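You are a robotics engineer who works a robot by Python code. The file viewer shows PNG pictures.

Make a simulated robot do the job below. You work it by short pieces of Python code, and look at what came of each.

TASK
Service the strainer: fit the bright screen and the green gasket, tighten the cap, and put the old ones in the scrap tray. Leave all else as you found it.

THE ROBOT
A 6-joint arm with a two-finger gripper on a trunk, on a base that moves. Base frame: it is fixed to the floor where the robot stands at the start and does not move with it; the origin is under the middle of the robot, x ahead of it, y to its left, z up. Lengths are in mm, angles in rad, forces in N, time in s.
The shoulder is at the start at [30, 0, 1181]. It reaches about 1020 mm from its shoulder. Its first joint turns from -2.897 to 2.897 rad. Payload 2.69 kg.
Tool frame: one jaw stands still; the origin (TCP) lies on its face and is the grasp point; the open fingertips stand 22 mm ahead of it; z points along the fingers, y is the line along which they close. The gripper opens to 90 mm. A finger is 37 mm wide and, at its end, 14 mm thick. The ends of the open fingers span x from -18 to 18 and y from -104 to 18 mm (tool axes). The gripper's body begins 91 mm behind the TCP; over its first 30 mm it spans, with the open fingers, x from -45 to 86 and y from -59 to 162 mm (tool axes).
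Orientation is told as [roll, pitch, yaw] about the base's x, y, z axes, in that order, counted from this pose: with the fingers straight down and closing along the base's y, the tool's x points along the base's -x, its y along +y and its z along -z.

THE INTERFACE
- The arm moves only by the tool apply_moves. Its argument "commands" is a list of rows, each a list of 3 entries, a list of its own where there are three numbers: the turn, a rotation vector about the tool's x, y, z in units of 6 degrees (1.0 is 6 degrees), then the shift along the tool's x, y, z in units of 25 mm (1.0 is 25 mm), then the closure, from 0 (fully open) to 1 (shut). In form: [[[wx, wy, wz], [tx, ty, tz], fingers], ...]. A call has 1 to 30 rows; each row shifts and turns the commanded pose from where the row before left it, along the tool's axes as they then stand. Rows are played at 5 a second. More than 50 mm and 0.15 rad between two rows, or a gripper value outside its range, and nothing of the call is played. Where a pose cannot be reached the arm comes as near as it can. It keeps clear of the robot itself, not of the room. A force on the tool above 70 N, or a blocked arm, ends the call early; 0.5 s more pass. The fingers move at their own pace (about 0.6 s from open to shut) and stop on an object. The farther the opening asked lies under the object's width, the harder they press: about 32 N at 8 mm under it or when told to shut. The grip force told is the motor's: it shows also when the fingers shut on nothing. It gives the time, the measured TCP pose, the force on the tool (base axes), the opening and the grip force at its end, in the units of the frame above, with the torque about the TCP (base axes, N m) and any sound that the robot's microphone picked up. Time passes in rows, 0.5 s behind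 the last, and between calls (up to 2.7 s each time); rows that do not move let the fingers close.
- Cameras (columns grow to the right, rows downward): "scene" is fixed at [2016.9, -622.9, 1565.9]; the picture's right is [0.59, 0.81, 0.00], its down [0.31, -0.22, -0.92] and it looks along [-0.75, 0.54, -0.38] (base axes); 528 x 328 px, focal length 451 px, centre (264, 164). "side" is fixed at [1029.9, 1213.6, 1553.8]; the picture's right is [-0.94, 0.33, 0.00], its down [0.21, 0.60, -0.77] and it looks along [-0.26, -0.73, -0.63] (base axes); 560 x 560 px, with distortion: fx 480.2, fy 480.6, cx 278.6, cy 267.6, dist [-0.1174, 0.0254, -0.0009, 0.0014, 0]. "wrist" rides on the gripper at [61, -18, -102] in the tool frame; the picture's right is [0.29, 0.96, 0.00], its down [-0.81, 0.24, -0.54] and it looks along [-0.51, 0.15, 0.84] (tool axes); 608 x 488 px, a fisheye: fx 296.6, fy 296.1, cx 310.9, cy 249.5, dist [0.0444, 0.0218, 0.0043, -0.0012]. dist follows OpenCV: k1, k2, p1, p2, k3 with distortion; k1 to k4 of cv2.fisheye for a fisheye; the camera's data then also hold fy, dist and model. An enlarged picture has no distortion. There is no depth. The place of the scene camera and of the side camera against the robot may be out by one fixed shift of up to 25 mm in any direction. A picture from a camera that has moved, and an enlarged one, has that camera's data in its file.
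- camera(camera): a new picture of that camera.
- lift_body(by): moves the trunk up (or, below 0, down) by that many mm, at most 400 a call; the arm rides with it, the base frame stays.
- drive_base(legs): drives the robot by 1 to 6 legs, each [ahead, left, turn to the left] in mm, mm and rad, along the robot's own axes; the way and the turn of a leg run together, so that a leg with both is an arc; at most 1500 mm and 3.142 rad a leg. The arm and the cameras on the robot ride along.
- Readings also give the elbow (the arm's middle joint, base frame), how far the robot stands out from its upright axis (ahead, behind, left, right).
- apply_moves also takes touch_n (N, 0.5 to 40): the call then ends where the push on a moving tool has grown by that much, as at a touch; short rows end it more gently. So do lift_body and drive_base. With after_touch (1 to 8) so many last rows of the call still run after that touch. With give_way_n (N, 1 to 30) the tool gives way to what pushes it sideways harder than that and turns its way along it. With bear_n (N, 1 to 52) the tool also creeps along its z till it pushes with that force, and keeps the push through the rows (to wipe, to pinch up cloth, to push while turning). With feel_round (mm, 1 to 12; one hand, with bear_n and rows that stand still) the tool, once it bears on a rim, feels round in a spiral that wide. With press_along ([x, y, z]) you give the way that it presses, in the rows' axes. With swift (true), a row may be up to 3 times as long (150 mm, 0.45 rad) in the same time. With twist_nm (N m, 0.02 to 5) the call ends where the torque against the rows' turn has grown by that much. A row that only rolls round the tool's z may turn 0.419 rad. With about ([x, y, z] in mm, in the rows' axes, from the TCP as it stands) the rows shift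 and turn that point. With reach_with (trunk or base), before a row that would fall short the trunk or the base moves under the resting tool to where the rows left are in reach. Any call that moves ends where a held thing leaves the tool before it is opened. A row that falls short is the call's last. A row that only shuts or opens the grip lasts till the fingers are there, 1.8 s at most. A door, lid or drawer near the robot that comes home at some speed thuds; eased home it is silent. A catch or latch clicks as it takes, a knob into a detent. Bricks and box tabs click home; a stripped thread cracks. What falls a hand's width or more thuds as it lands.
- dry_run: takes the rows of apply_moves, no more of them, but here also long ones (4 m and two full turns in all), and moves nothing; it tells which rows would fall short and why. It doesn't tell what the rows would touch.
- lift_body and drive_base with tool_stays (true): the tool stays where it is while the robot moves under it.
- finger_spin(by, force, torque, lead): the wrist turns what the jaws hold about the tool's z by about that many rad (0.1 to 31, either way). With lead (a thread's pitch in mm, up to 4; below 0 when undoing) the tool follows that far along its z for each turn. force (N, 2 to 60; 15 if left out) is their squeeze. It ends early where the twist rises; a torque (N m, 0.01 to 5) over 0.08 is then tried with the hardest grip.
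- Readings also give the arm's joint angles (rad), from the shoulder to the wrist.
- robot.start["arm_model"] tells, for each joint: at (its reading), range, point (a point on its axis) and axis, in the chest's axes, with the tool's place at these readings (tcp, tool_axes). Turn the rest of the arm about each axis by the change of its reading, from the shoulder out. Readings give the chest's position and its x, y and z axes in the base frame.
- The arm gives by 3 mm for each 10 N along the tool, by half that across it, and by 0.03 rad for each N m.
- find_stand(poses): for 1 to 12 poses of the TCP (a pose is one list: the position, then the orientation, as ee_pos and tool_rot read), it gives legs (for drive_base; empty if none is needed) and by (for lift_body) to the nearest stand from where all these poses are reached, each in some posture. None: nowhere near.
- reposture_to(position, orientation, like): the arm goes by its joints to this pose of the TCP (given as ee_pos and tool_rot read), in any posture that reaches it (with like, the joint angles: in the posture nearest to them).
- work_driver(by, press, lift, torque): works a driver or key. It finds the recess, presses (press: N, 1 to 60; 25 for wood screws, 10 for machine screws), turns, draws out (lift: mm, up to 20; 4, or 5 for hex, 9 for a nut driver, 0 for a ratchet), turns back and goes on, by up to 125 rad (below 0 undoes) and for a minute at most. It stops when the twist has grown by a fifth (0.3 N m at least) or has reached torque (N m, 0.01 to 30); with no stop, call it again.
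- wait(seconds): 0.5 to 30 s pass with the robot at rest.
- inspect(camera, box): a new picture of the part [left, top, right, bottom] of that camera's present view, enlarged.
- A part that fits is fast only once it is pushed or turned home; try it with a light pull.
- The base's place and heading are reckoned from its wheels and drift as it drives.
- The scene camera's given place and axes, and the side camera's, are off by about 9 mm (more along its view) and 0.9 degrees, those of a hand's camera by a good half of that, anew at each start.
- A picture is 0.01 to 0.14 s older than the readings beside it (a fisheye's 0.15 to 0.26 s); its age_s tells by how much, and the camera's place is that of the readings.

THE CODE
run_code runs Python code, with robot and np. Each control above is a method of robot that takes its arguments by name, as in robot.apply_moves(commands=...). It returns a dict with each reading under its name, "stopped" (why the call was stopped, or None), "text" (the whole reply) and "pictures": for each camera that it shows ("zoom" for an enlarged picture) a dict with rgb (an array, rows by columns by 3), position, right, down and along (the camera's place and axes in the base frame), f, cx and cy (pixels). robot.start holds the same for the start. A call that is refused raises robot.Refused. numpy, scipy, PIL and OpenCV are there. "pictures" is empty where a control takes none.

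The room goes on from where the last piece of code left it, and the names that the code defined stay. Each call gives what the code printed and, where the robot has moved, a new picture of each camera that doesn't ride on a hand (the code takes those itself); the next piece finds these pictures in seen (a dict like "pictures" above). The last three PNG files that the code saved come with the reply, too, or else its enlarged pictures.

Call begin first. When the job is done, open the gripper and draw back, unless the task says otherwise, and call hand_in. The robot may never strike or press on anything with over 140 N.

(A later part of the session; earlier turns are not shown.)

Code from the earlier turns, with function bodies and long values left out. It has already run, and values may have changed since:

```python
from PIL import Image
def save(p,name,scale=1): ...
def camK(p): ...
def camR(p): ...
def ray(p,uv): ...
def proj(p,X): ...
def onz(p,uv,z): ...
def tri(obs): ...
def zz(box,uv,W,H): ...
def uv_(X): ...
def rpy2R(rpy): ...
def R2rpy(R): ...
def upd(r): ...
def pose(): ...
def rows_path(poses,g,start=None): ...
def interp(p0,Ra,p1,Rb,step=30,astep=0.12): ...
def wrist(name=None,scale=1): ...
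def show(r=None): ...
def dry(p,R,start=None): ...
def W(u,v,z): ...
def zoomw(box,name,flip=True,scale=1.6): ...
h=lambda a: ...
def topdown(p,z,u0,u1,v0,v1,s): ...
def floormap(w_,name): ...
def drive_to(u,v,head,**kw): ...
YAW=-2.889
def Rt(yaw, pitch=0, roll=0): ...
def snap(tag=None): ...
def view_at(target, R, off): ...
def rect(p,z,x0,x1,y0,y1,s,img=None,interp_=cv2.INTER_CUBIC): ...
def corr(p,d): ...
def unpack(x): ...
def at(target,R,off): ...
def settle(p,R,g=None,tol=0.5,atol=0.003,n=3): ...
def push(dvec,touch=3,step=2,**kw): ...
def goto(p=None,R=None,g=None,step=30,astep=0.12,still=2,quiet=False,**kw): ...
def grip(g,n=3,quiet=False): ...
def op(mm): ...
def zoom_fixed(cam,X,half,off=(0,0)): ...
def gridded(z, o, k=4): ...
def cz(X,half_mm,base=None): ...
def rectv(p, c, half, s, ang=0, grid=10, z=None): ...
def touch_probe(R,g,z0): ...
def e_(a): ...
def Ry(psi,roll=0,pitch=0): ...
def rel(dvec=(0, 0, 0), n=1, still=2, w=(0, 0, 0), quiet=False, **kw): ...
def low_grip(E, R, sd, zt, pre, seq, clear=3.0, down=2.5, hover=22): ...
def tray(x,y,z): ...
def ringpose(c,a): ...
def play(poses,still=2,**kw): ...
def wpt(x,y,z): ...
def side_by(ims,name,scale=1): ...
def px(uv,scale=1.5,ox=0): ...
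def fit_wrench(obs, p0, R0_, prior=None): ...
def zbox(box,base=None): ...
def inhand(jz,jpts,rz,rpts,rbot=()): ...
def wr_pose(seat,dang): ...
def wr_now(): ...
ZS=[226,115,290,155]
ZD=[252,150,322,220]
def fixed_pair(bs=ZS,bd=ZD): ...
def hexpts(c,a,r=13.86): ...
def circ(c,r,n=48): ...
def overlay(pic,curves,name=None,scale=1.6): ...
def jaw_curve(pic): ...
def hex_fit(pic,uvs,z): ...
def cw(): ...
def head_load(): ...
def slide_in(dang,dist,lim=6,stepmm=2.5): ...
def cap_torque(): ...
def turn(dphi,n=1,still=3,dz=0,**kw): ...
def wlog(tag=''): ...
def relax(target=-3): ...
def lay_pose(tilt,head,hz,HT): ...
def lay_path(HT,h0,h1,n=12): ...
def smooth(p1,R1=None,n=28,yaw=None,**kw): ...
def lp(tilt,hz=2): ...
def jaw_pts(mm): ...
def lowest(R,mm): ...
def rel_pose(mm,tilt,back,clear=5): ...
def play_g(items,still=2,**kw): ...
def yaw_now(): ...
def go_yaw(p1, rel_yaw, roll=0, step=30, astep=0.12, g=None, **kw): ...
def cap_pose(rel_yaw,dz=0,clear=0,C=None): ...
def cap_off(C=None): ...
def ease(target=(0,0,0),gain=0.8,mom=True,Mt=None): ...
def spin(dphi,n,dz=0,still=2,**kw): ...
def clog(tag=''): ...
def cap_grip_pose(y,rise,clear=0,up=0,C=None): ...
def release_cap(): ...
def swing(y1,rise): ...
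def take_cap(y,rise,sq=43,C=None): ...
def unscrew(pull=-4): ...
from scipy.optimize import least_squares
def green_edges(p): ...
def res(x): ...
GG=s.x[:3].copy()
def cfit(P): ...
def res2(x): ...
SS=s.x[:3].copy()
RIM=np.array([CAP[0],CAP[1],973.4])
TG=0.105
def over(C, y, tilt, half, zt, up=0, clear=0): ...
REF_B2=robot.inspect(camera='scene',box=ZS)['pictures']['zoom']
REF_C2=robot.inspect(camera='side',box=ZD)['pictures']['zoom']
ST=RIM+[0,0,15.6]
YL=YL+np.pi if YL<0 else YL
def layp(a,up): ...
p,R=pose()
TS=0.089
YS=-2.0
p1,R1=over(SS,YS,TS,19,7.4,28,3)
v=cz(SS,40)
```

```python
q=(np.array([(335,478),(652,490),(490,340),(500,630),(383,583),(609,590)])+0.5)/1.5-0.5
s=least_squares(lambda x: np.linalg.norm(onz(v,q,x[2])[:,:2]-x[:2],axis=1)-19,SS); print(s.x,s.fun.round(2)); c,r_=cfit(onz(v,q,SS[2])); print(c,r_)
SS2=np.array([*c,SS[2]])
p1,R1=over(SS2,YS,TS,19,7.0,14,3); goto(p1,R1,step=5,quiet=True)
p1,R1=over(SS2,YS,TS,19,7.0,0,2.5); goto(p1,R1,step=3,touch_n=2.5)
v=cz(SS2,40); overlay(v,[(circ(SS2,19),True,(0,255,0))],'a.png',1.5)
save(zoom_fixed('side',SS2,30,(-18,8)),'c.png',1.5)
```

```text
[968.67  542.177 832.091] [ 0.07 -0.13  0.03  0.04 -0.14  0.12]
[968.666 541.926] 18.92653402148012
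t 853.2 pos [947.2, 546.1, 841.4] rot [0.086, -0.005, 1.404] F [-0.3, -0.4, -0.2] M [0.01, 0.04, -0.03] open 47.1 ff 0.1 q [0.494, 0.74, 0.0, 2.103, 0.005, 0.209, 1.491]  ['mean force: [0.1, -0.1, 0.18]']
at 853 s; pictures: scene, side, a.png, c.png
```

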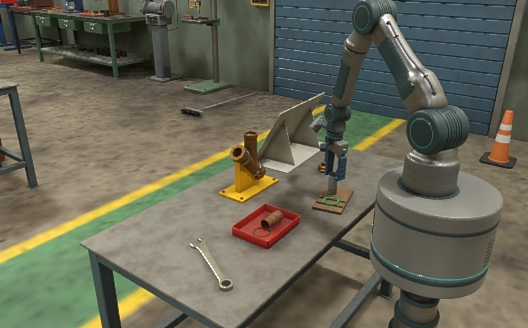

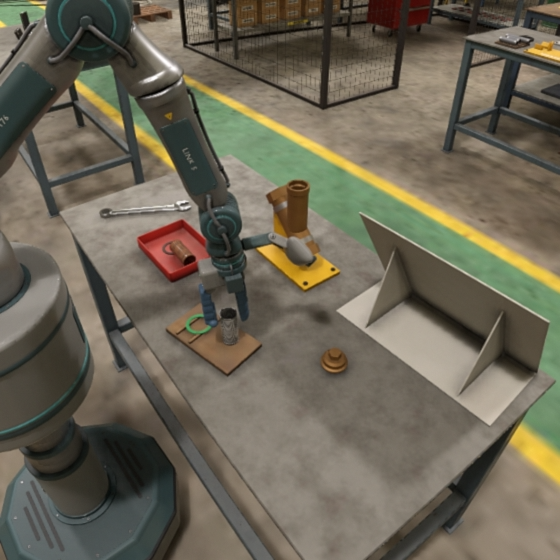

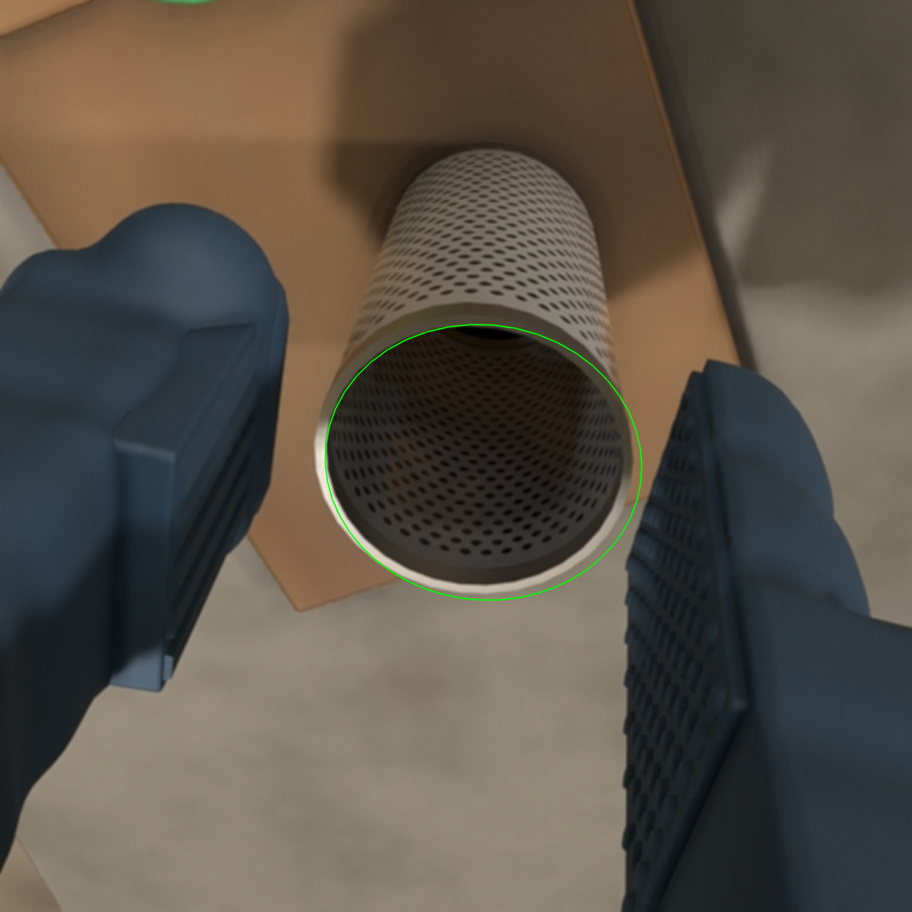

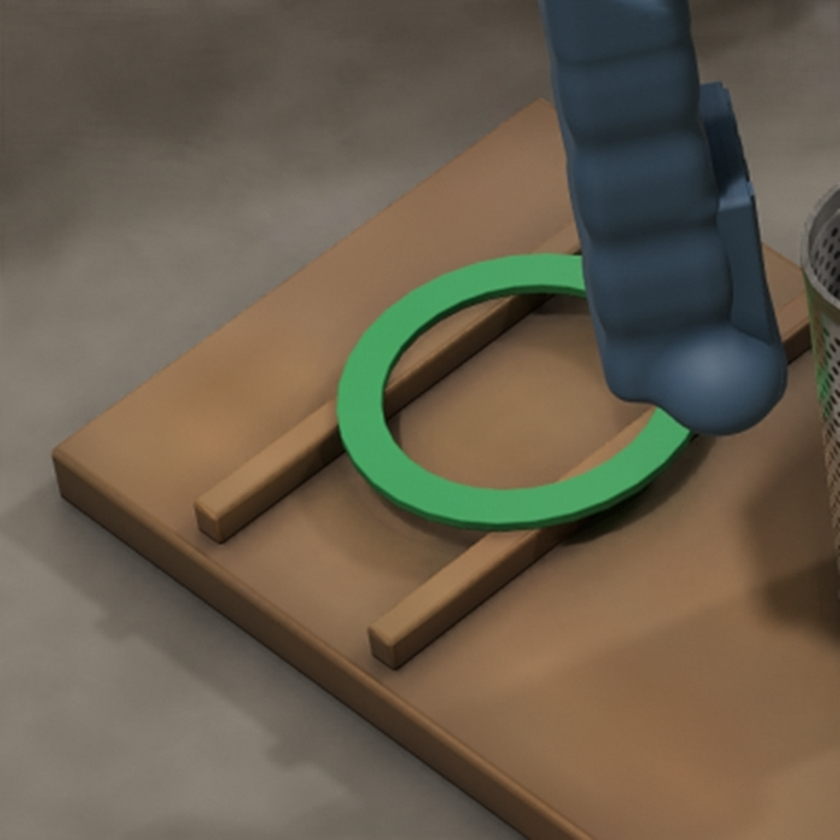

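```python
def fit_ring(v,q,r,X0,scale=1.5):
    q=(np.array(q,float)+0.5)/scale-0.5
    s=least_squares(lambda x: np.linalg.norm(onz(v,q,x[2])[:,:2]-x[:2],axis=1)-r,X0); return s.x,s.fun.round(2),v['R'].T@(s.x-v['tcp'])
X,f,Xt=fit_ring(v,[(315,445),(633,465),(475,314),(480,597)],19,SS2); print(X,f,Xt)
Ra=pose()[1]; want=np.array([0,-18.9,7.0+19*0.089])
d=Ra@(Xt-want); print(d); d[2]=np.clip(d[2],-1.5,1.5)
rel(d,3)
for mm in (43,39.5,36.3,33.2): grip(op(mm))
rel([0,0,6],3); rel([0,0,30],5)
v=cz(pose()[0]+pose()[1]@[0,-19,20],40); save(v,'a.png',1.5)
save(zoom_fixed('side',SS2,45),'c.png',1.5)
```

```text
[969.782 540.636 833.655] [-0.18 -0.18  0.2   0.16] [  1.527 -22.317   5.877]
[ 3.339 -2.123  2.503]
t 854.3 pos [951.0, 543.8, 843.2] rot [0.086, -0.005, 1.404] F [0.2, -0.5, 0.4] M [0.04, -0.01, 0.01] open 47.1 ff 0.0 q [0.492, 0.733, 0.0, 2.115, 0.003, 0.204, 1.496]  ['mean force: [0.4, -0.03, 0.62]']
t 855.3 pos [951.8, 545.0, 842.9] rot [0.086, -0.005, 1.404] F [0.2, -0.2, -0.3] M [0.04, 0.0, -0.01] open 43.2 ff 0.0 q [0.494, 0.733, 0.0, 2.114, 0.005, 0.206, 1.492]  ['mean force: [0.14, -0.08, -0.06]']
t 856.1 pos [951.6, 544.9, 843.1] rot [0.084, -0.003, 1.403] F [-0.2, 0.0, 0.7] M [0.01, 0.0, 0.02] open 39.0 ff 0.1 q [0.492, 0.735, 0.0, 2.11, 0.007, 0.211, 1.491]  ['mean force: [-0.04, 0.04, -0.16]']
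t 856.9 pos [952.9, 544.3, 842.0] rot [0.089, -0.011, 1.404] F [0.1, -0.7, 0.4] M [-0.01, -0.04, -0.02] open 36.8 ff 2.8 q [0.49, 0.733, 0.0, 2.119, -0.012, 0.199, 1.51]  ['mean force: [-0.2, 0.15, 0.3]']
t 857.9 pos [952.5, 544.2, 841.9] rot [0.087, -0.011, 1.404] F [0.9, 0.5, 1.2] M [0.02, -0.01, 0.02] open 36.6 ff 10.6 q [0.49, 0.733, 0.0, 2.115, -0.01, 0.202, 1.51]  ['mean force: [-0.18, 0.03, 0.87]']
t 859.0 pos [950.2, 545.4, 846.7] rot [0.087, -0.011, 1.404] F [0.1, -0.7, -0.7] M [-0.01, -0.01, -0.02] open 36.6 ff 11.2 q [0.492, 0.723, 0.0, 2.117, -0.009, 0.211, 1.508]  ['mean force: [-0.02, 0.08, -0.51]']
t 860.5 pos [951.8, 545.7, 877.6] rot [0.087, -0.011, 1.404] F [-0.1, -0.3, 0.4] M [-0.01, 0.0, -0.02] open 36.6 ff 11.1 q [0.492, 0.648, 0.0, 2.131, -0.007, 0.272, 1.503]  ['mean force: [-0.18, 0.05, 0.15]']
at 861 s; pictures: scene, side, a.png, c.png
```

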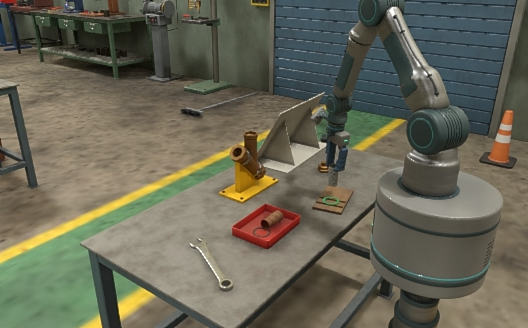

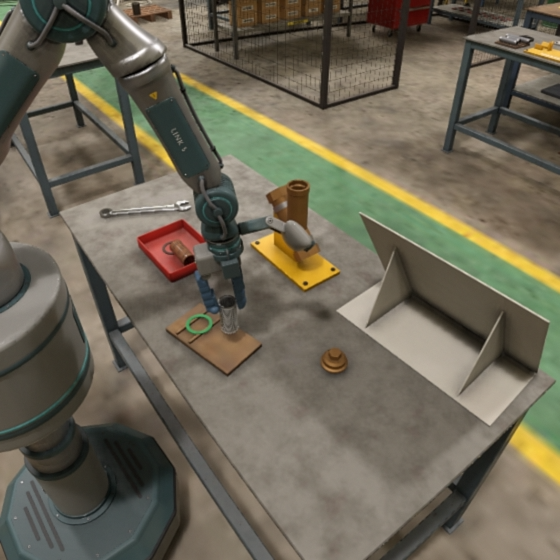

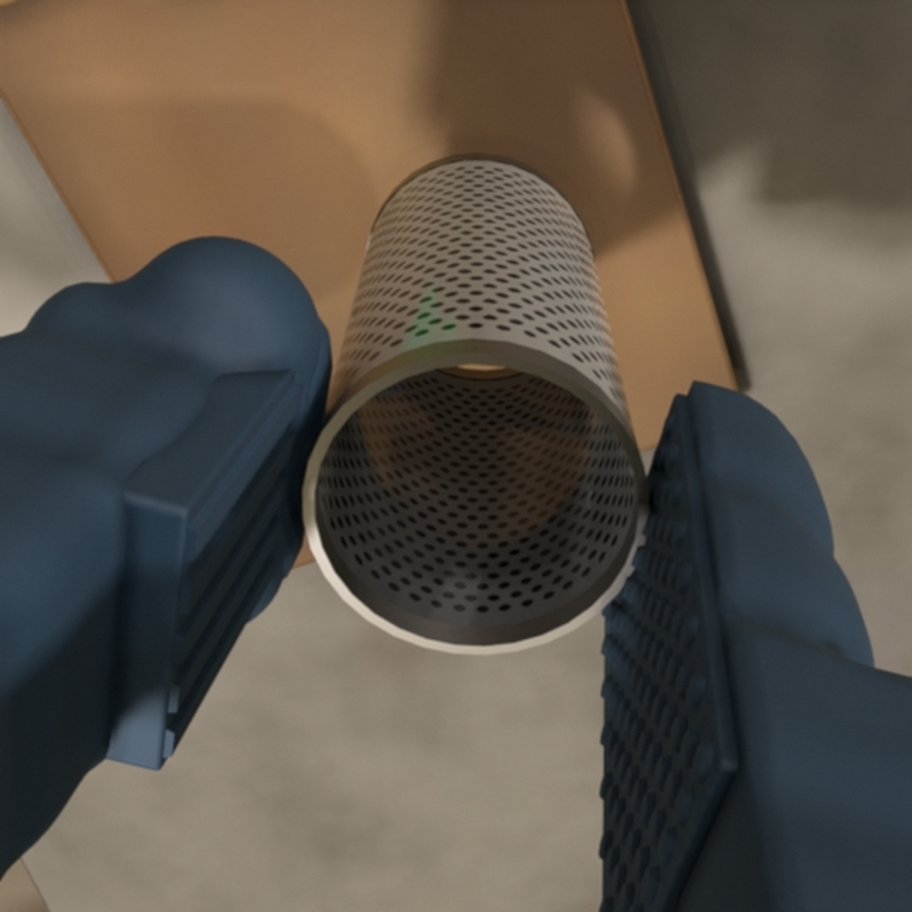

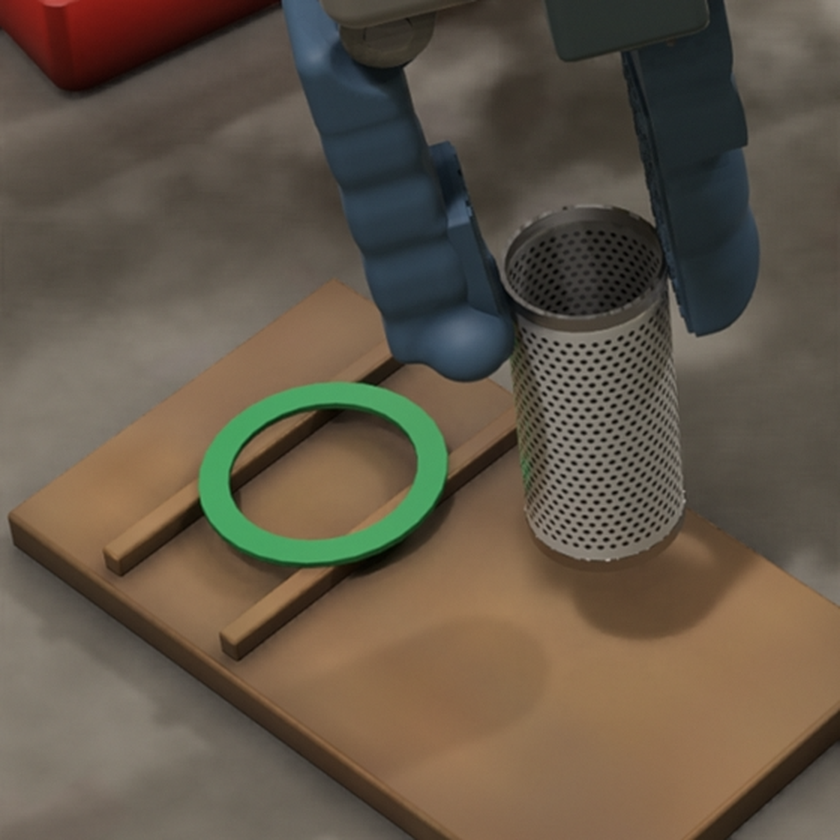

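```python
X,f,XT=fit_ring(v,[(304,495),(649,503),(478,352),(478,653)],19,pose()[0]+pose()[1]@[0,-19,9]); print(XT,f)
p,R=pose(); smooth([p[0],p[1],1110],n=14)
R1=Rt(-2.0,0,-0.087); p1=at(RIM+[0,0,80+35],R1,XT); smooth(p1,R1,n=20)
p1=at(RIM+[0,0,80+8],R1,XT); goto(p1,R1,step=5,quiet=True); settle(p1,R1)
def two(X=RIM+[0,0,40]):
    z1=zoom_fixed('scene',X,24); z2=zoom_fixed('side',X,36); save(z1,'b.png',2); save(z2,'c.png',1.6); return z1,z2
Z1,Z2=two(); v=cz(pose()[0]+pose()[1]@[0,-19,30],42); save(v,'a.png',1.4)
```

```text
[ -0.138 -17.46    8.352] [-0.05 -0.05  0.05  0.04]
t 863.8 pos [952.4, 546.8, 1110.2] rot [0.087, -0.011, 1.404] F [0.7, 1.0, -0.2] M [-0.01, 0.0, -0.03] open 36.6 ff 11.1 q [0.496, 0.211, 0.0, 2.005, -0.002, 0.836, 1.496]  ['mean force: [0.44, -0.12, -0.14]']
t 868.8 pos [693.4, 345.2, 1100.4] rot [0.087, 0.001, 1.394] F [-1.1, 0.1, -0.1] M [-0.03, 0.0, -0.02] open 36.6 ff 11.2 q [0.124, 0.824, 0.0, 1.012, -0.026, 1.216, 1.885]  ['mean force: [-0.25, 0.07, -0.22]']
at 872 s; pictures: scene, side, b.png, c.png, a.png
```

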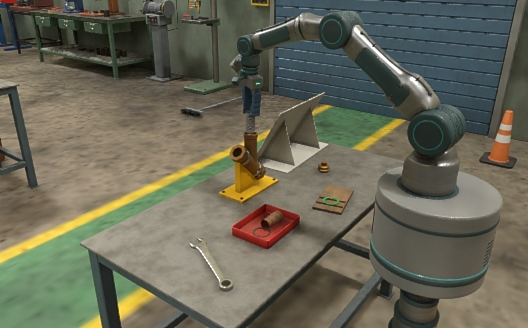

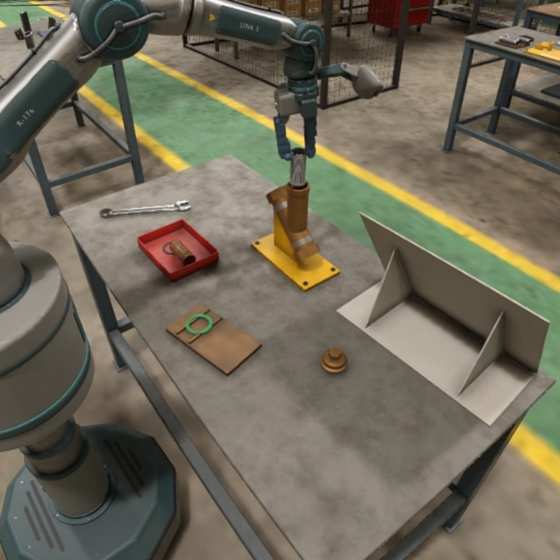

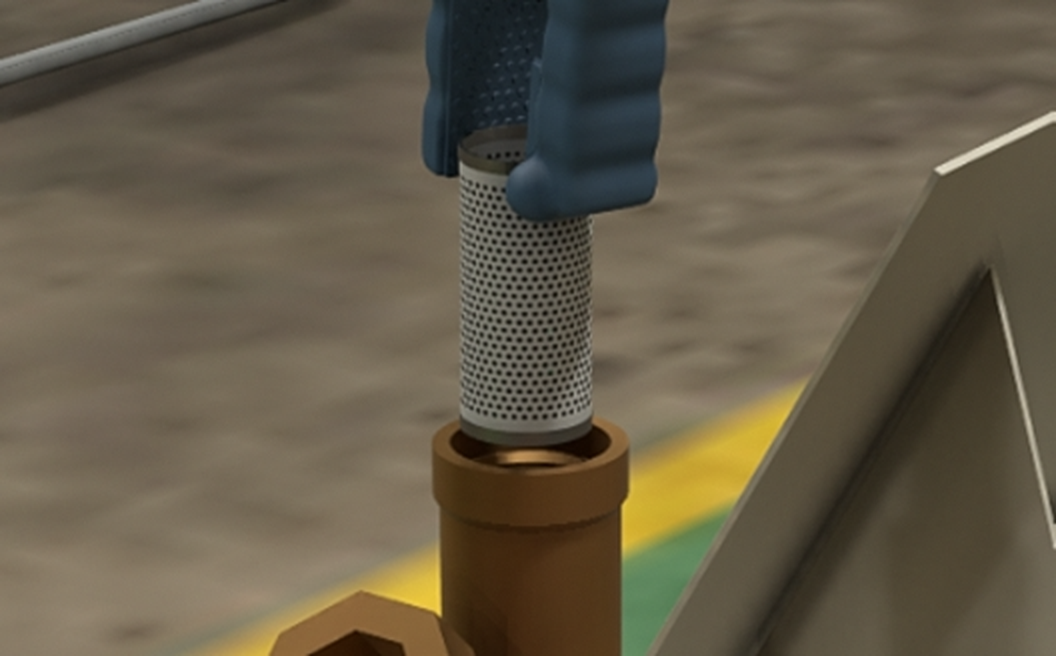

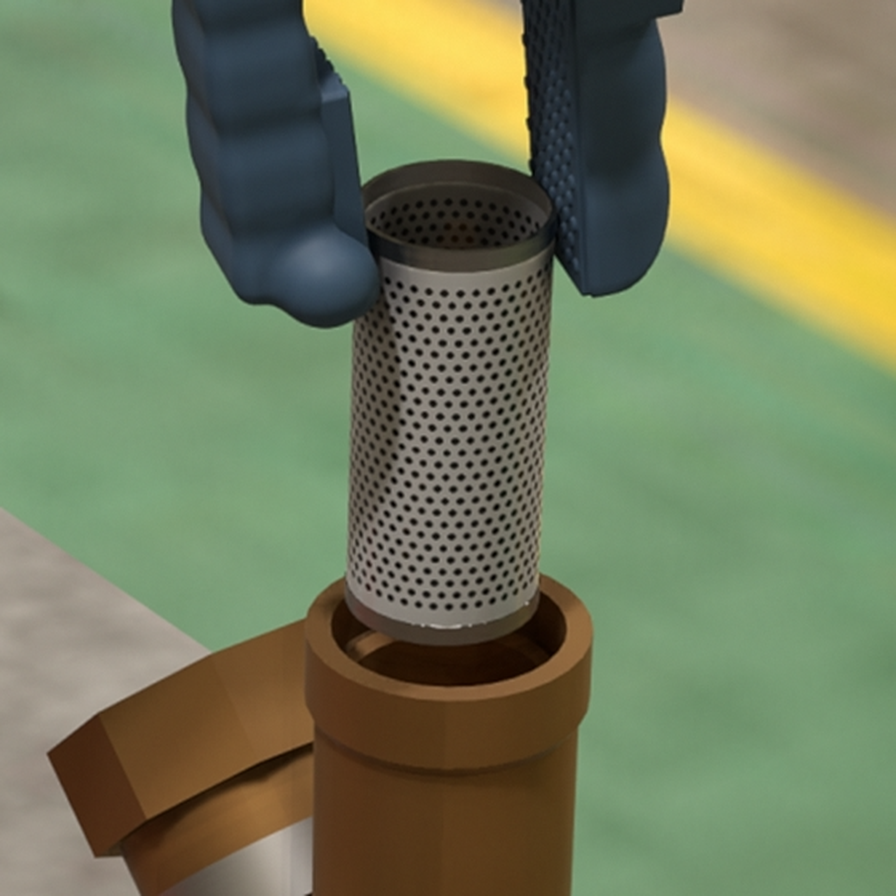

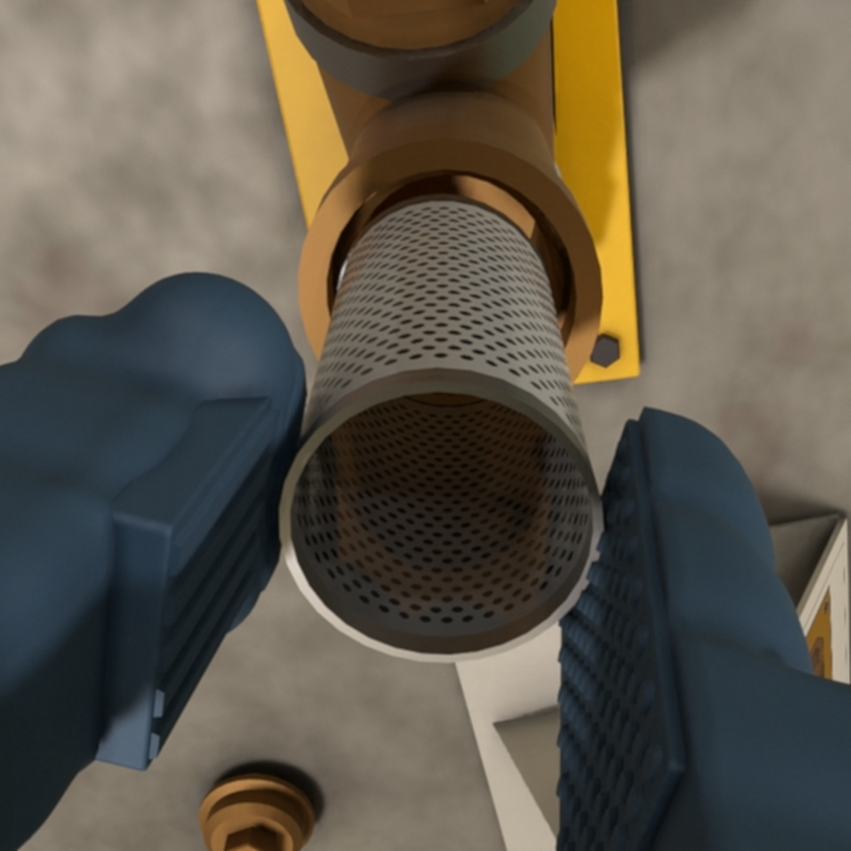

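```python
def lr2xy(a,b): return np.r_[np.linalg.solve([[0.59,0.81],[-0.94,0.33]],[a,b]),0]
rel(lr2xy(1.4,1.5),2)
r=push([0,0,-12],touch=2.5,step=2); Z1,Z2=two(); Image.open('c.png').save('a.png')
if not r['stopped']:
    r=push([0,0,-64],touch=2.5,step=2)
p,R=pose(); print('top',p+R@XT-RIM,'tip',p+R@[0,0,22]-RIM)
fixed_pair()
```

```text
t 873.0 pos [691.8, 350.2, 1070.6] rot [0.083, -0.005, 1.393] F [-0.5, 0.9, 0.1] M [0.01, 0.0, -0.05] open 36.6 ff 10.7 q [0.127, 0.85, 0.0, 1.04, -0.031, 1.173, 1.883]  ['mean force: [-0.25, 0.04, -0.11]']
t 874.5 pos [692.6, 352.2, 1058.1] rot [0.083, -0.005, 1.393] F [0.0, 0.7, 0.0] M [-0.03, -0.01, 0.02] open 36.6 ff 11.1 q [0.129, 0.857, 0.0, 1.063, -0.031, 1.141, 1.883]  
t 880.4 pos [694.2, 350.8, 1008.0] rot [0.083, -0.005, 1.393] F [0.0, -1.1, -0.8] M [-0.01, 0.02, 0.0] open 36.1 ff 9.3 q [0.129, 0.897, 0.0, 1.119, -0.033, 1.044, 1.888] STOP: stopped in row 27: the force on the tool changed by as much as was asked; the commanded pose now lies on the row's line, as far along as the tool got ["stopped in row 27: the force on the tool changed by as much as was asked; the commanded pose now lies on the row's line, as far along as the tool got"]
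top [ 1.777  3.029 24.83 ] tip [-16.476   6.23   12.676]
at 880 s; pictures: scene, side, a.png, b.png, c.png
```

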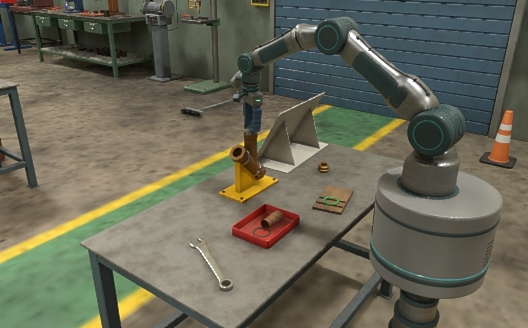

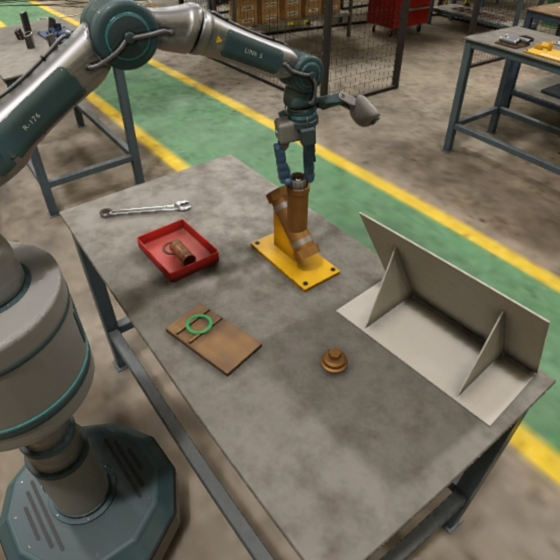

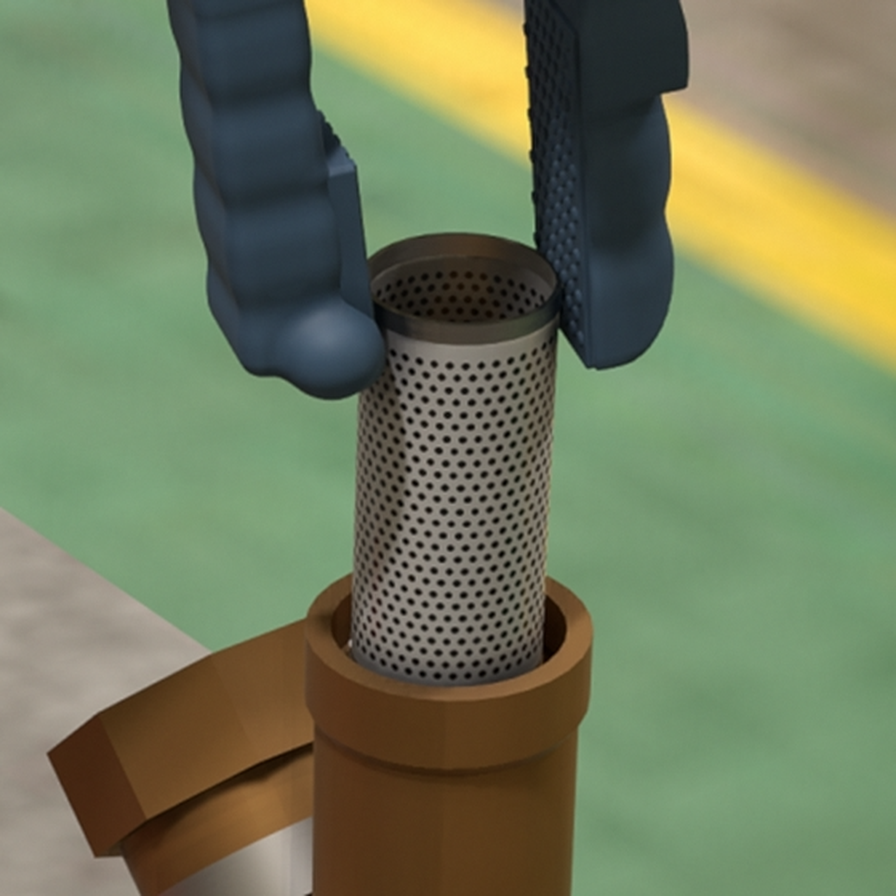

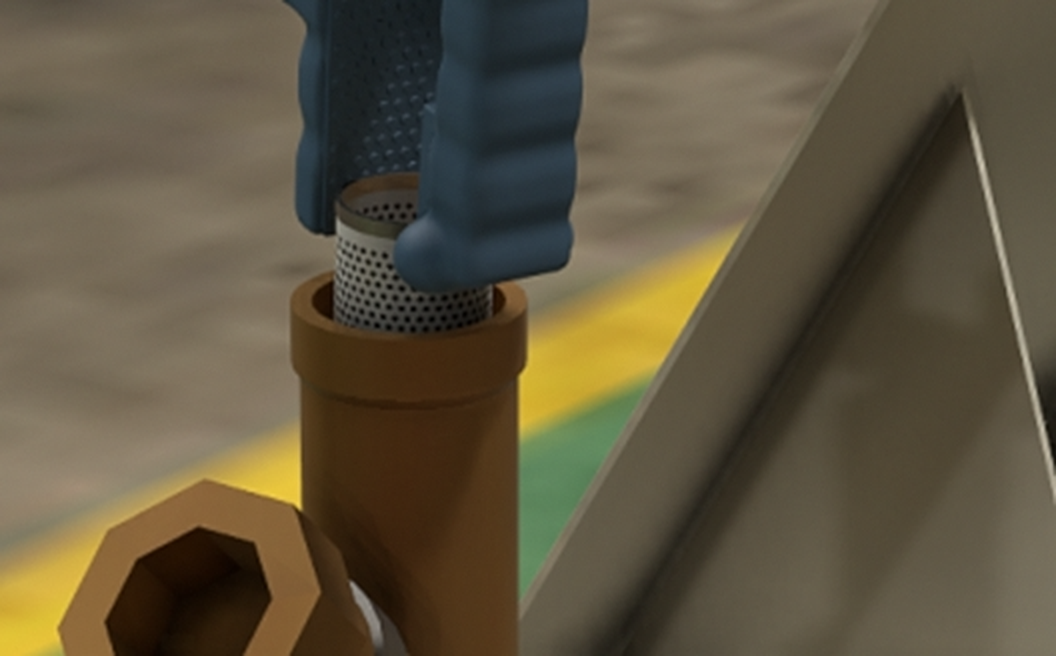

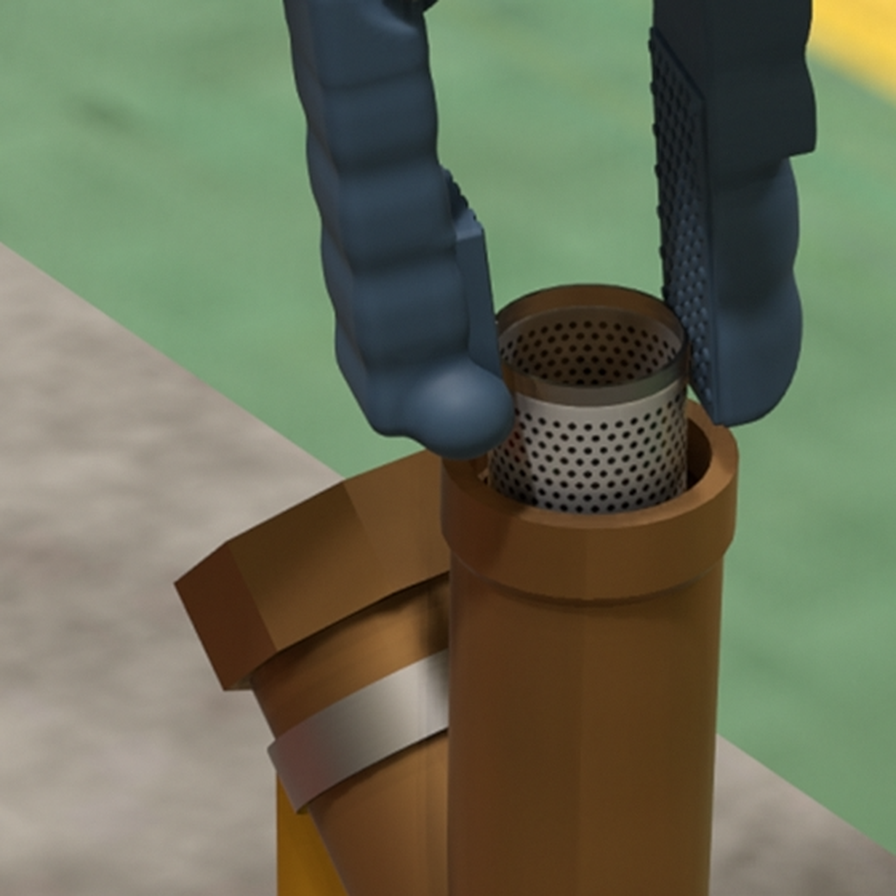

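```python
rel([0,0,2],1,quiet=True); rel(lr2xy(-1.3,0.9),2)
r=push([0,0,-14],touch=2.5,step=1)
p,R=pose(); print('top',p+R@XT-RIM,'tip',p+R@[0,0,22]-RIM)
fixed_pair(); v=cz(ST,42); save(v,'a.png',1.4)
```

```text
t 882.0 pos [691.3, 350.4, 1011.3] rot [0.079, -0.005, 1.395] F [1.1, 0.0, -0.7] M [-0.02, -0.11, -0.02] open 36.1 ff 9.9 q [0.129, 0.904, 0.0, 1.1, -0.031, 1.059, 1.887]  ['mean force: [1.53, -0.58, -0.62]']
t 885.7 pos [692.1, 350.7, 996.9] rot [0.082, -0.004, 1.392] F [0.3, 0.0, 1.1] M [-0.02, 0.03, 0.0] open 36.1 ff 9.7 q [0.129, 0.915, 0.0, 1.115, -0.033, 1.03, 1.888] STOP: stopped in row 14: the force on the tool changed by as much as was asked; the commanded pose now lies on the row's line, as far along as the tool got ["stopped in row 14: the force on the tool changed by as much as was asked; the commanded pose now lies on the row's line, as far along as the tool got"]
top [-0.318  2.901 13.747] tip [-18.558   6.107   1.574]
at 886 s; pictures: scene, side, b.png, c.png, a.png
```

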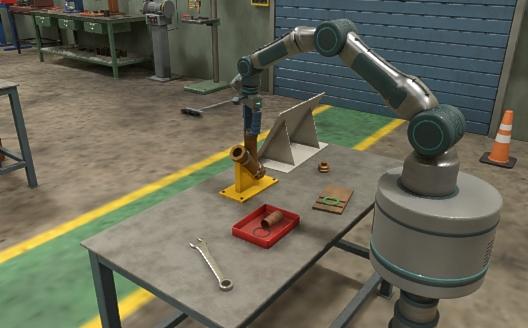

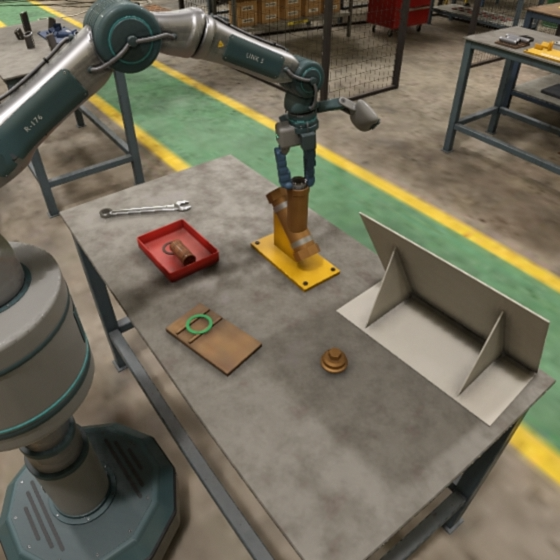

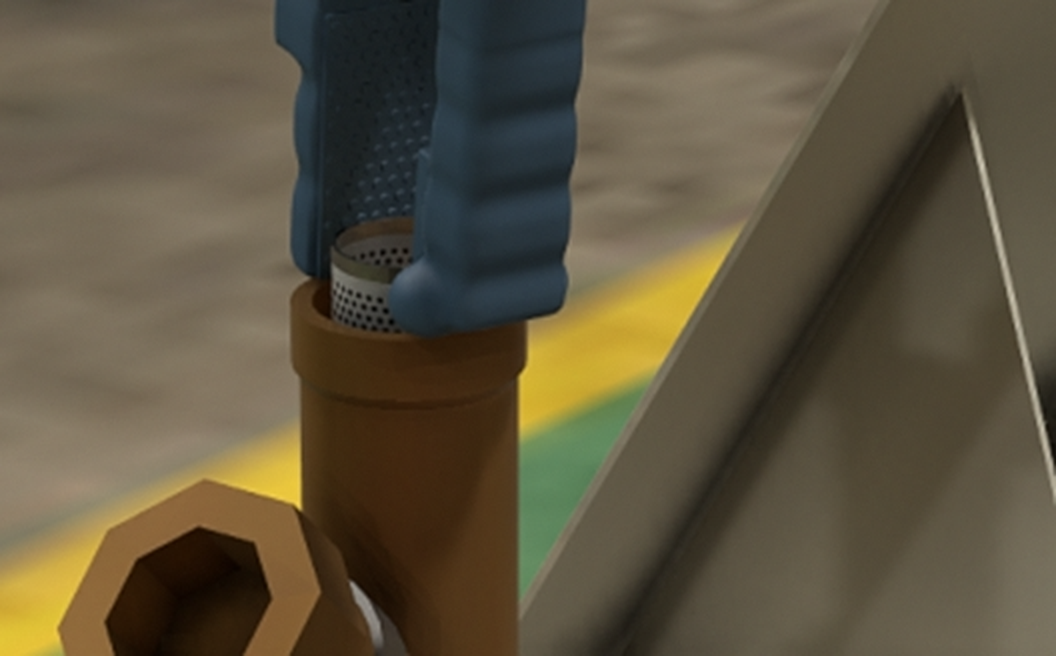

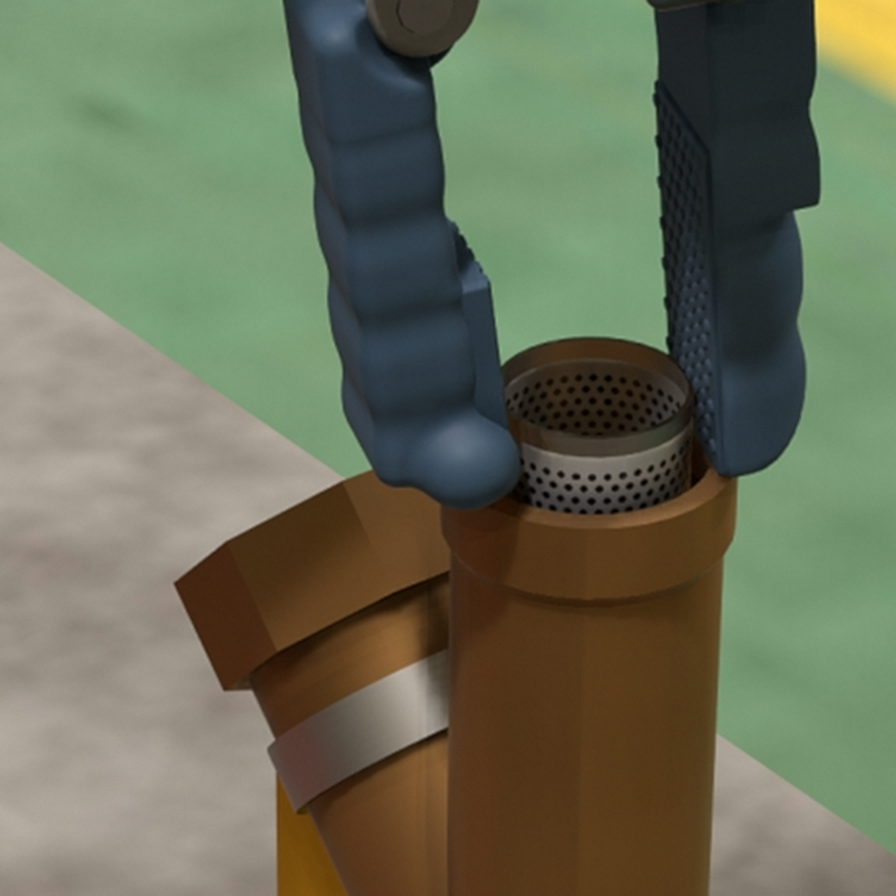

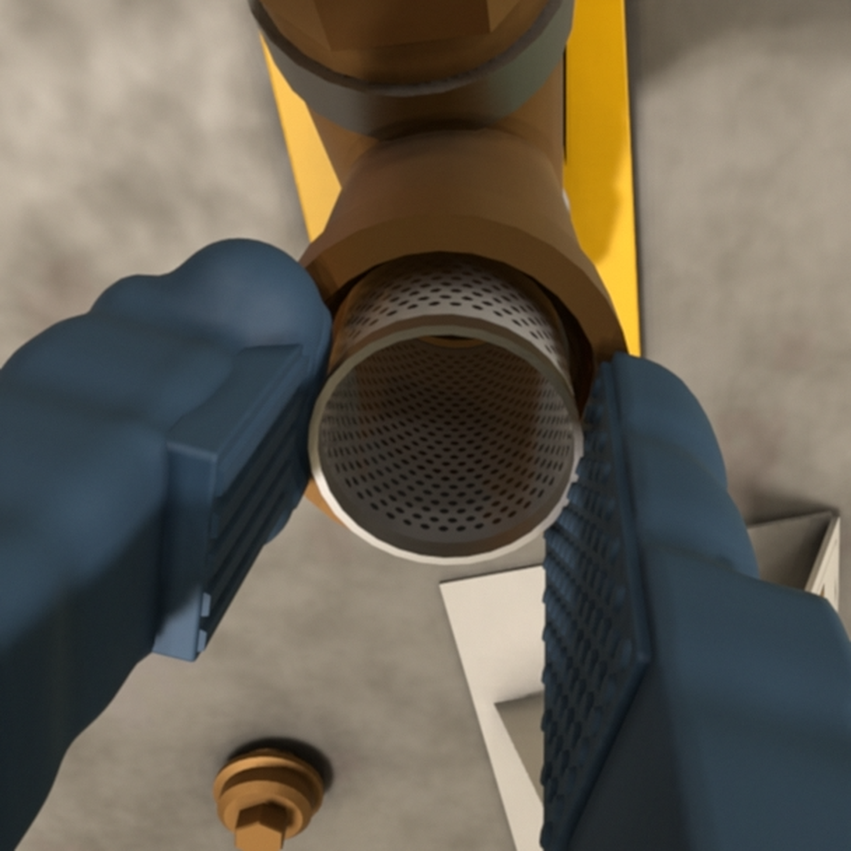

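```python
grip(op(40),2,quiet=True); grip(op(47),2,quiet=True); rel(3*Rt(-2.0)[:,1]+[0,0,1],2,quiet=True); rel([0,0,45],5)
zb=robot.inspect(camera='scene',box=ZS)['pictures']['zoom']; zc=robot.inspect(camera='side',box=ZD)['pictures']['zoom']
side_by([REF_B2['rgb'][70:230,110:300],zb['rgb'][70:230,110:300]],'b.png',3.2); side_by([REF_C2['rgb'][170:400,250:490],zc['rgb'][170:400,250:490]],'c.png',2.6)
v=cz(ST,42); save(v,'a.png',1.4)
```

```text
t 889.5 pos [688.4, 351.7, 1042.3] rot [0.085, 0.005, 1.392] F [-1.1, -0.2, -1.2] M [0.0, 0.02, 0.0] open 46.9 ff 0.2 q [0.133, 0.88, 0.0, 1.059, -0.024, 1.119, 1.878]  ['mean force: [0.83, -0.01, 0.48]']
at 890 s; pictures: scene, side, b.png, c.png, a.png
```

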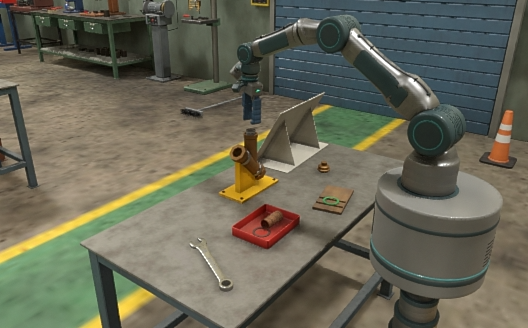

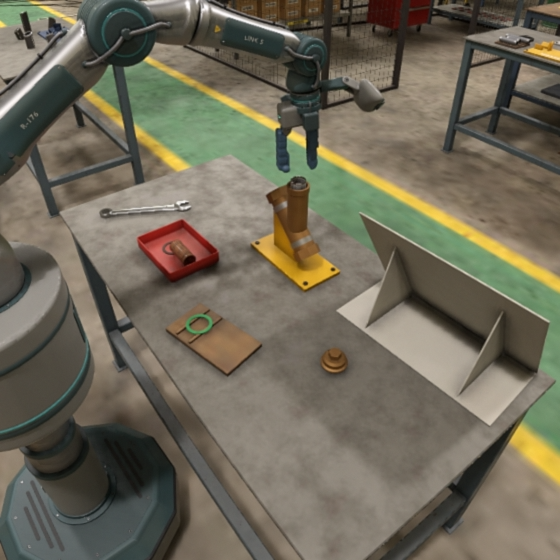

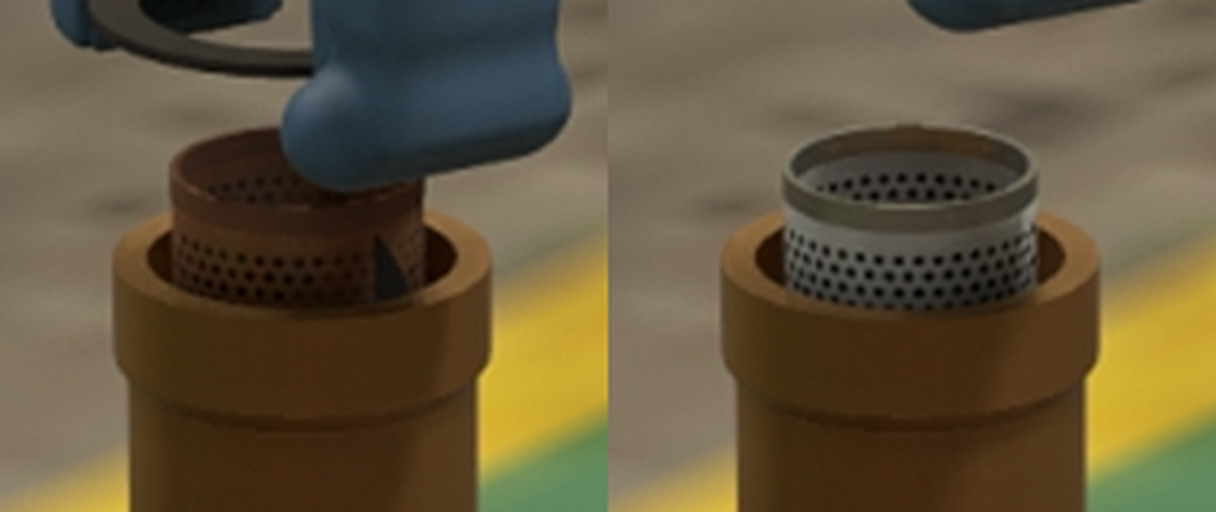

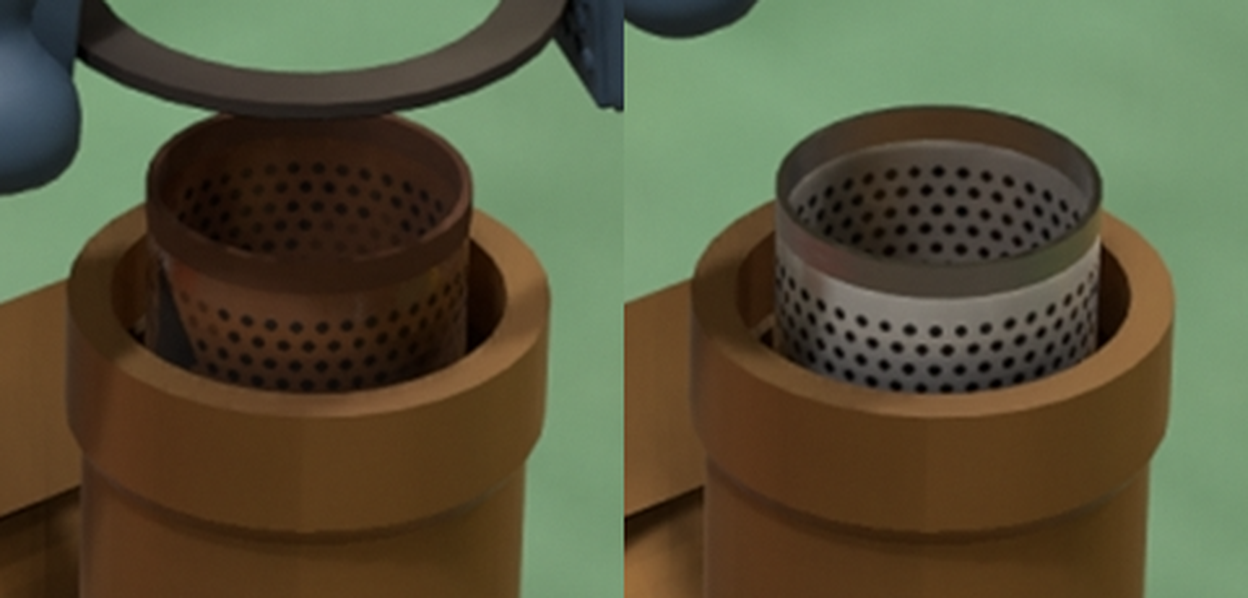

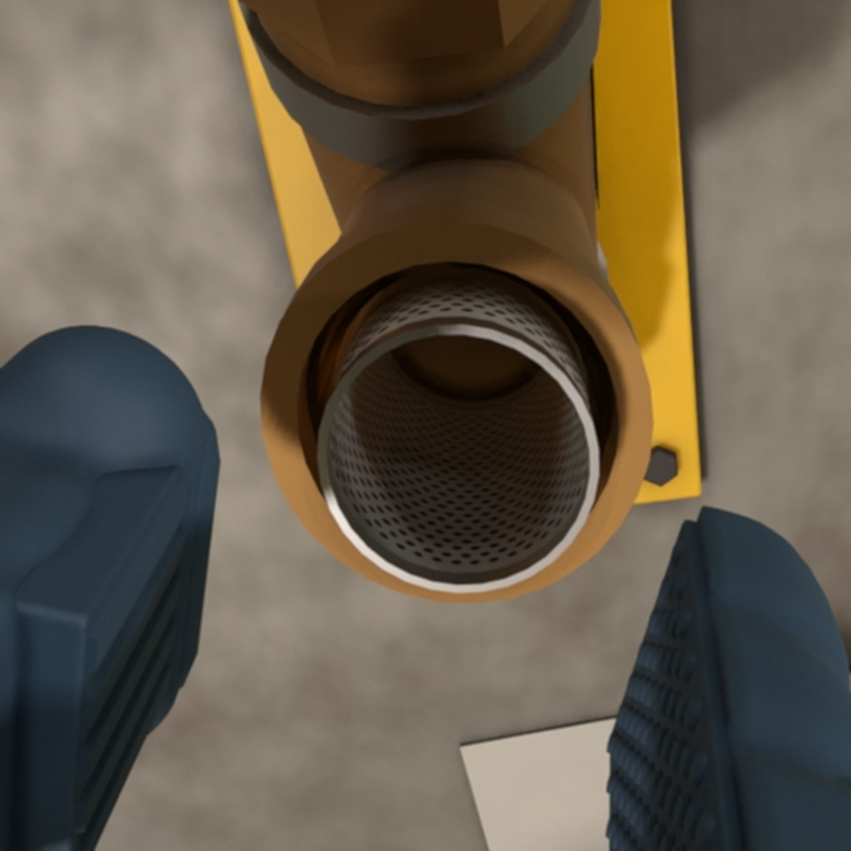

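```python
YG=0.444-np.pi/2-(YAW+np.pi/2); print(YG)
p,R=pose(); goto(p+[0,0,20],quiet=True)
p1,R1=over(GG,YG,TG,30.6,15.5,290,3); go_yaw(p1,YG,-TG,g=op(67))
p1,R1=over(GG,YG,TG,30.6,15.5,18,3); goto(p1,R1,step=25); settle(p1,R1)
def gasket_fit(v,X0,zfix=None):
    a,b=green_edges(v)
    def f(x):
        z=x[2] if zfix is None else zfix
        return np.r_[np.linalg.norm(onz(v,a,z)[:,:2]-x[:2],axis=1)-30.71,np.linalg.norm(onz(v,b,z)[:,:2]-x[:2],axis=1)-23.22,(x[2]-z)*1e-3]
    s=least_squares(f,X0,loss='soft_l1',f_scale=0.2); X=s.x.copy()
    if zfix is not None: X[2]=zfix
    return X,v['R'].T@(X-v['tcp']),np.std(s.fun)
v=cz(GG,50); print(gasket_fit(v,GG),gasket_fit(v,GG,GG[2]))
overlay(v,[(circ(GG,30.7),True,(255,0,0))],'a.png',1.5)
save(zoom_fixed('side',GG,36,(2,0)),'c.png',1.5); save(zoom_fixed('scene',GG,20,(0,0)),'b.png',2)
```

```text
0.19140734641020662
t 894.8 pos [1033.2, 444.7, 1065.1] rot [0.101, 0.006, -2.695] F [-0.1, 0.0, 0.5] M [0.02, -0.02, 0.01] open 66.5 ff 0.1 q [0.337, 0.154, 0.0, 2.234, 0.115, 0.815, -0.611]  ['mean force: [0.68, 0.01, -0.19]']
t 898.3 pos [1033.9, 447.0, 795.3] rot [0.1, 0.004, -2.7] F [-0.4, 0.3, 0.2] M [0.02, 0.01, -0.01] open 66.5 ff 0.3 q [0.344, 0.81, 0.0, 2.271, 0.653, 0.14, -1.185]  ['mean force: [-0.01, -0.15, -0.32]']
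(array([1020.241,  475.112,  760.904]), array([ -1.872, -34.876,  28.711]), np.float64(0.1350341132467815)) (array([1019.738,  474.892,  759.56 ]), array([ -2.428, -35.029,  30.043]), np.float64(0.1484540850175727))
at 900 s; pictures: scene, side, a.png, c.png, b.png
```

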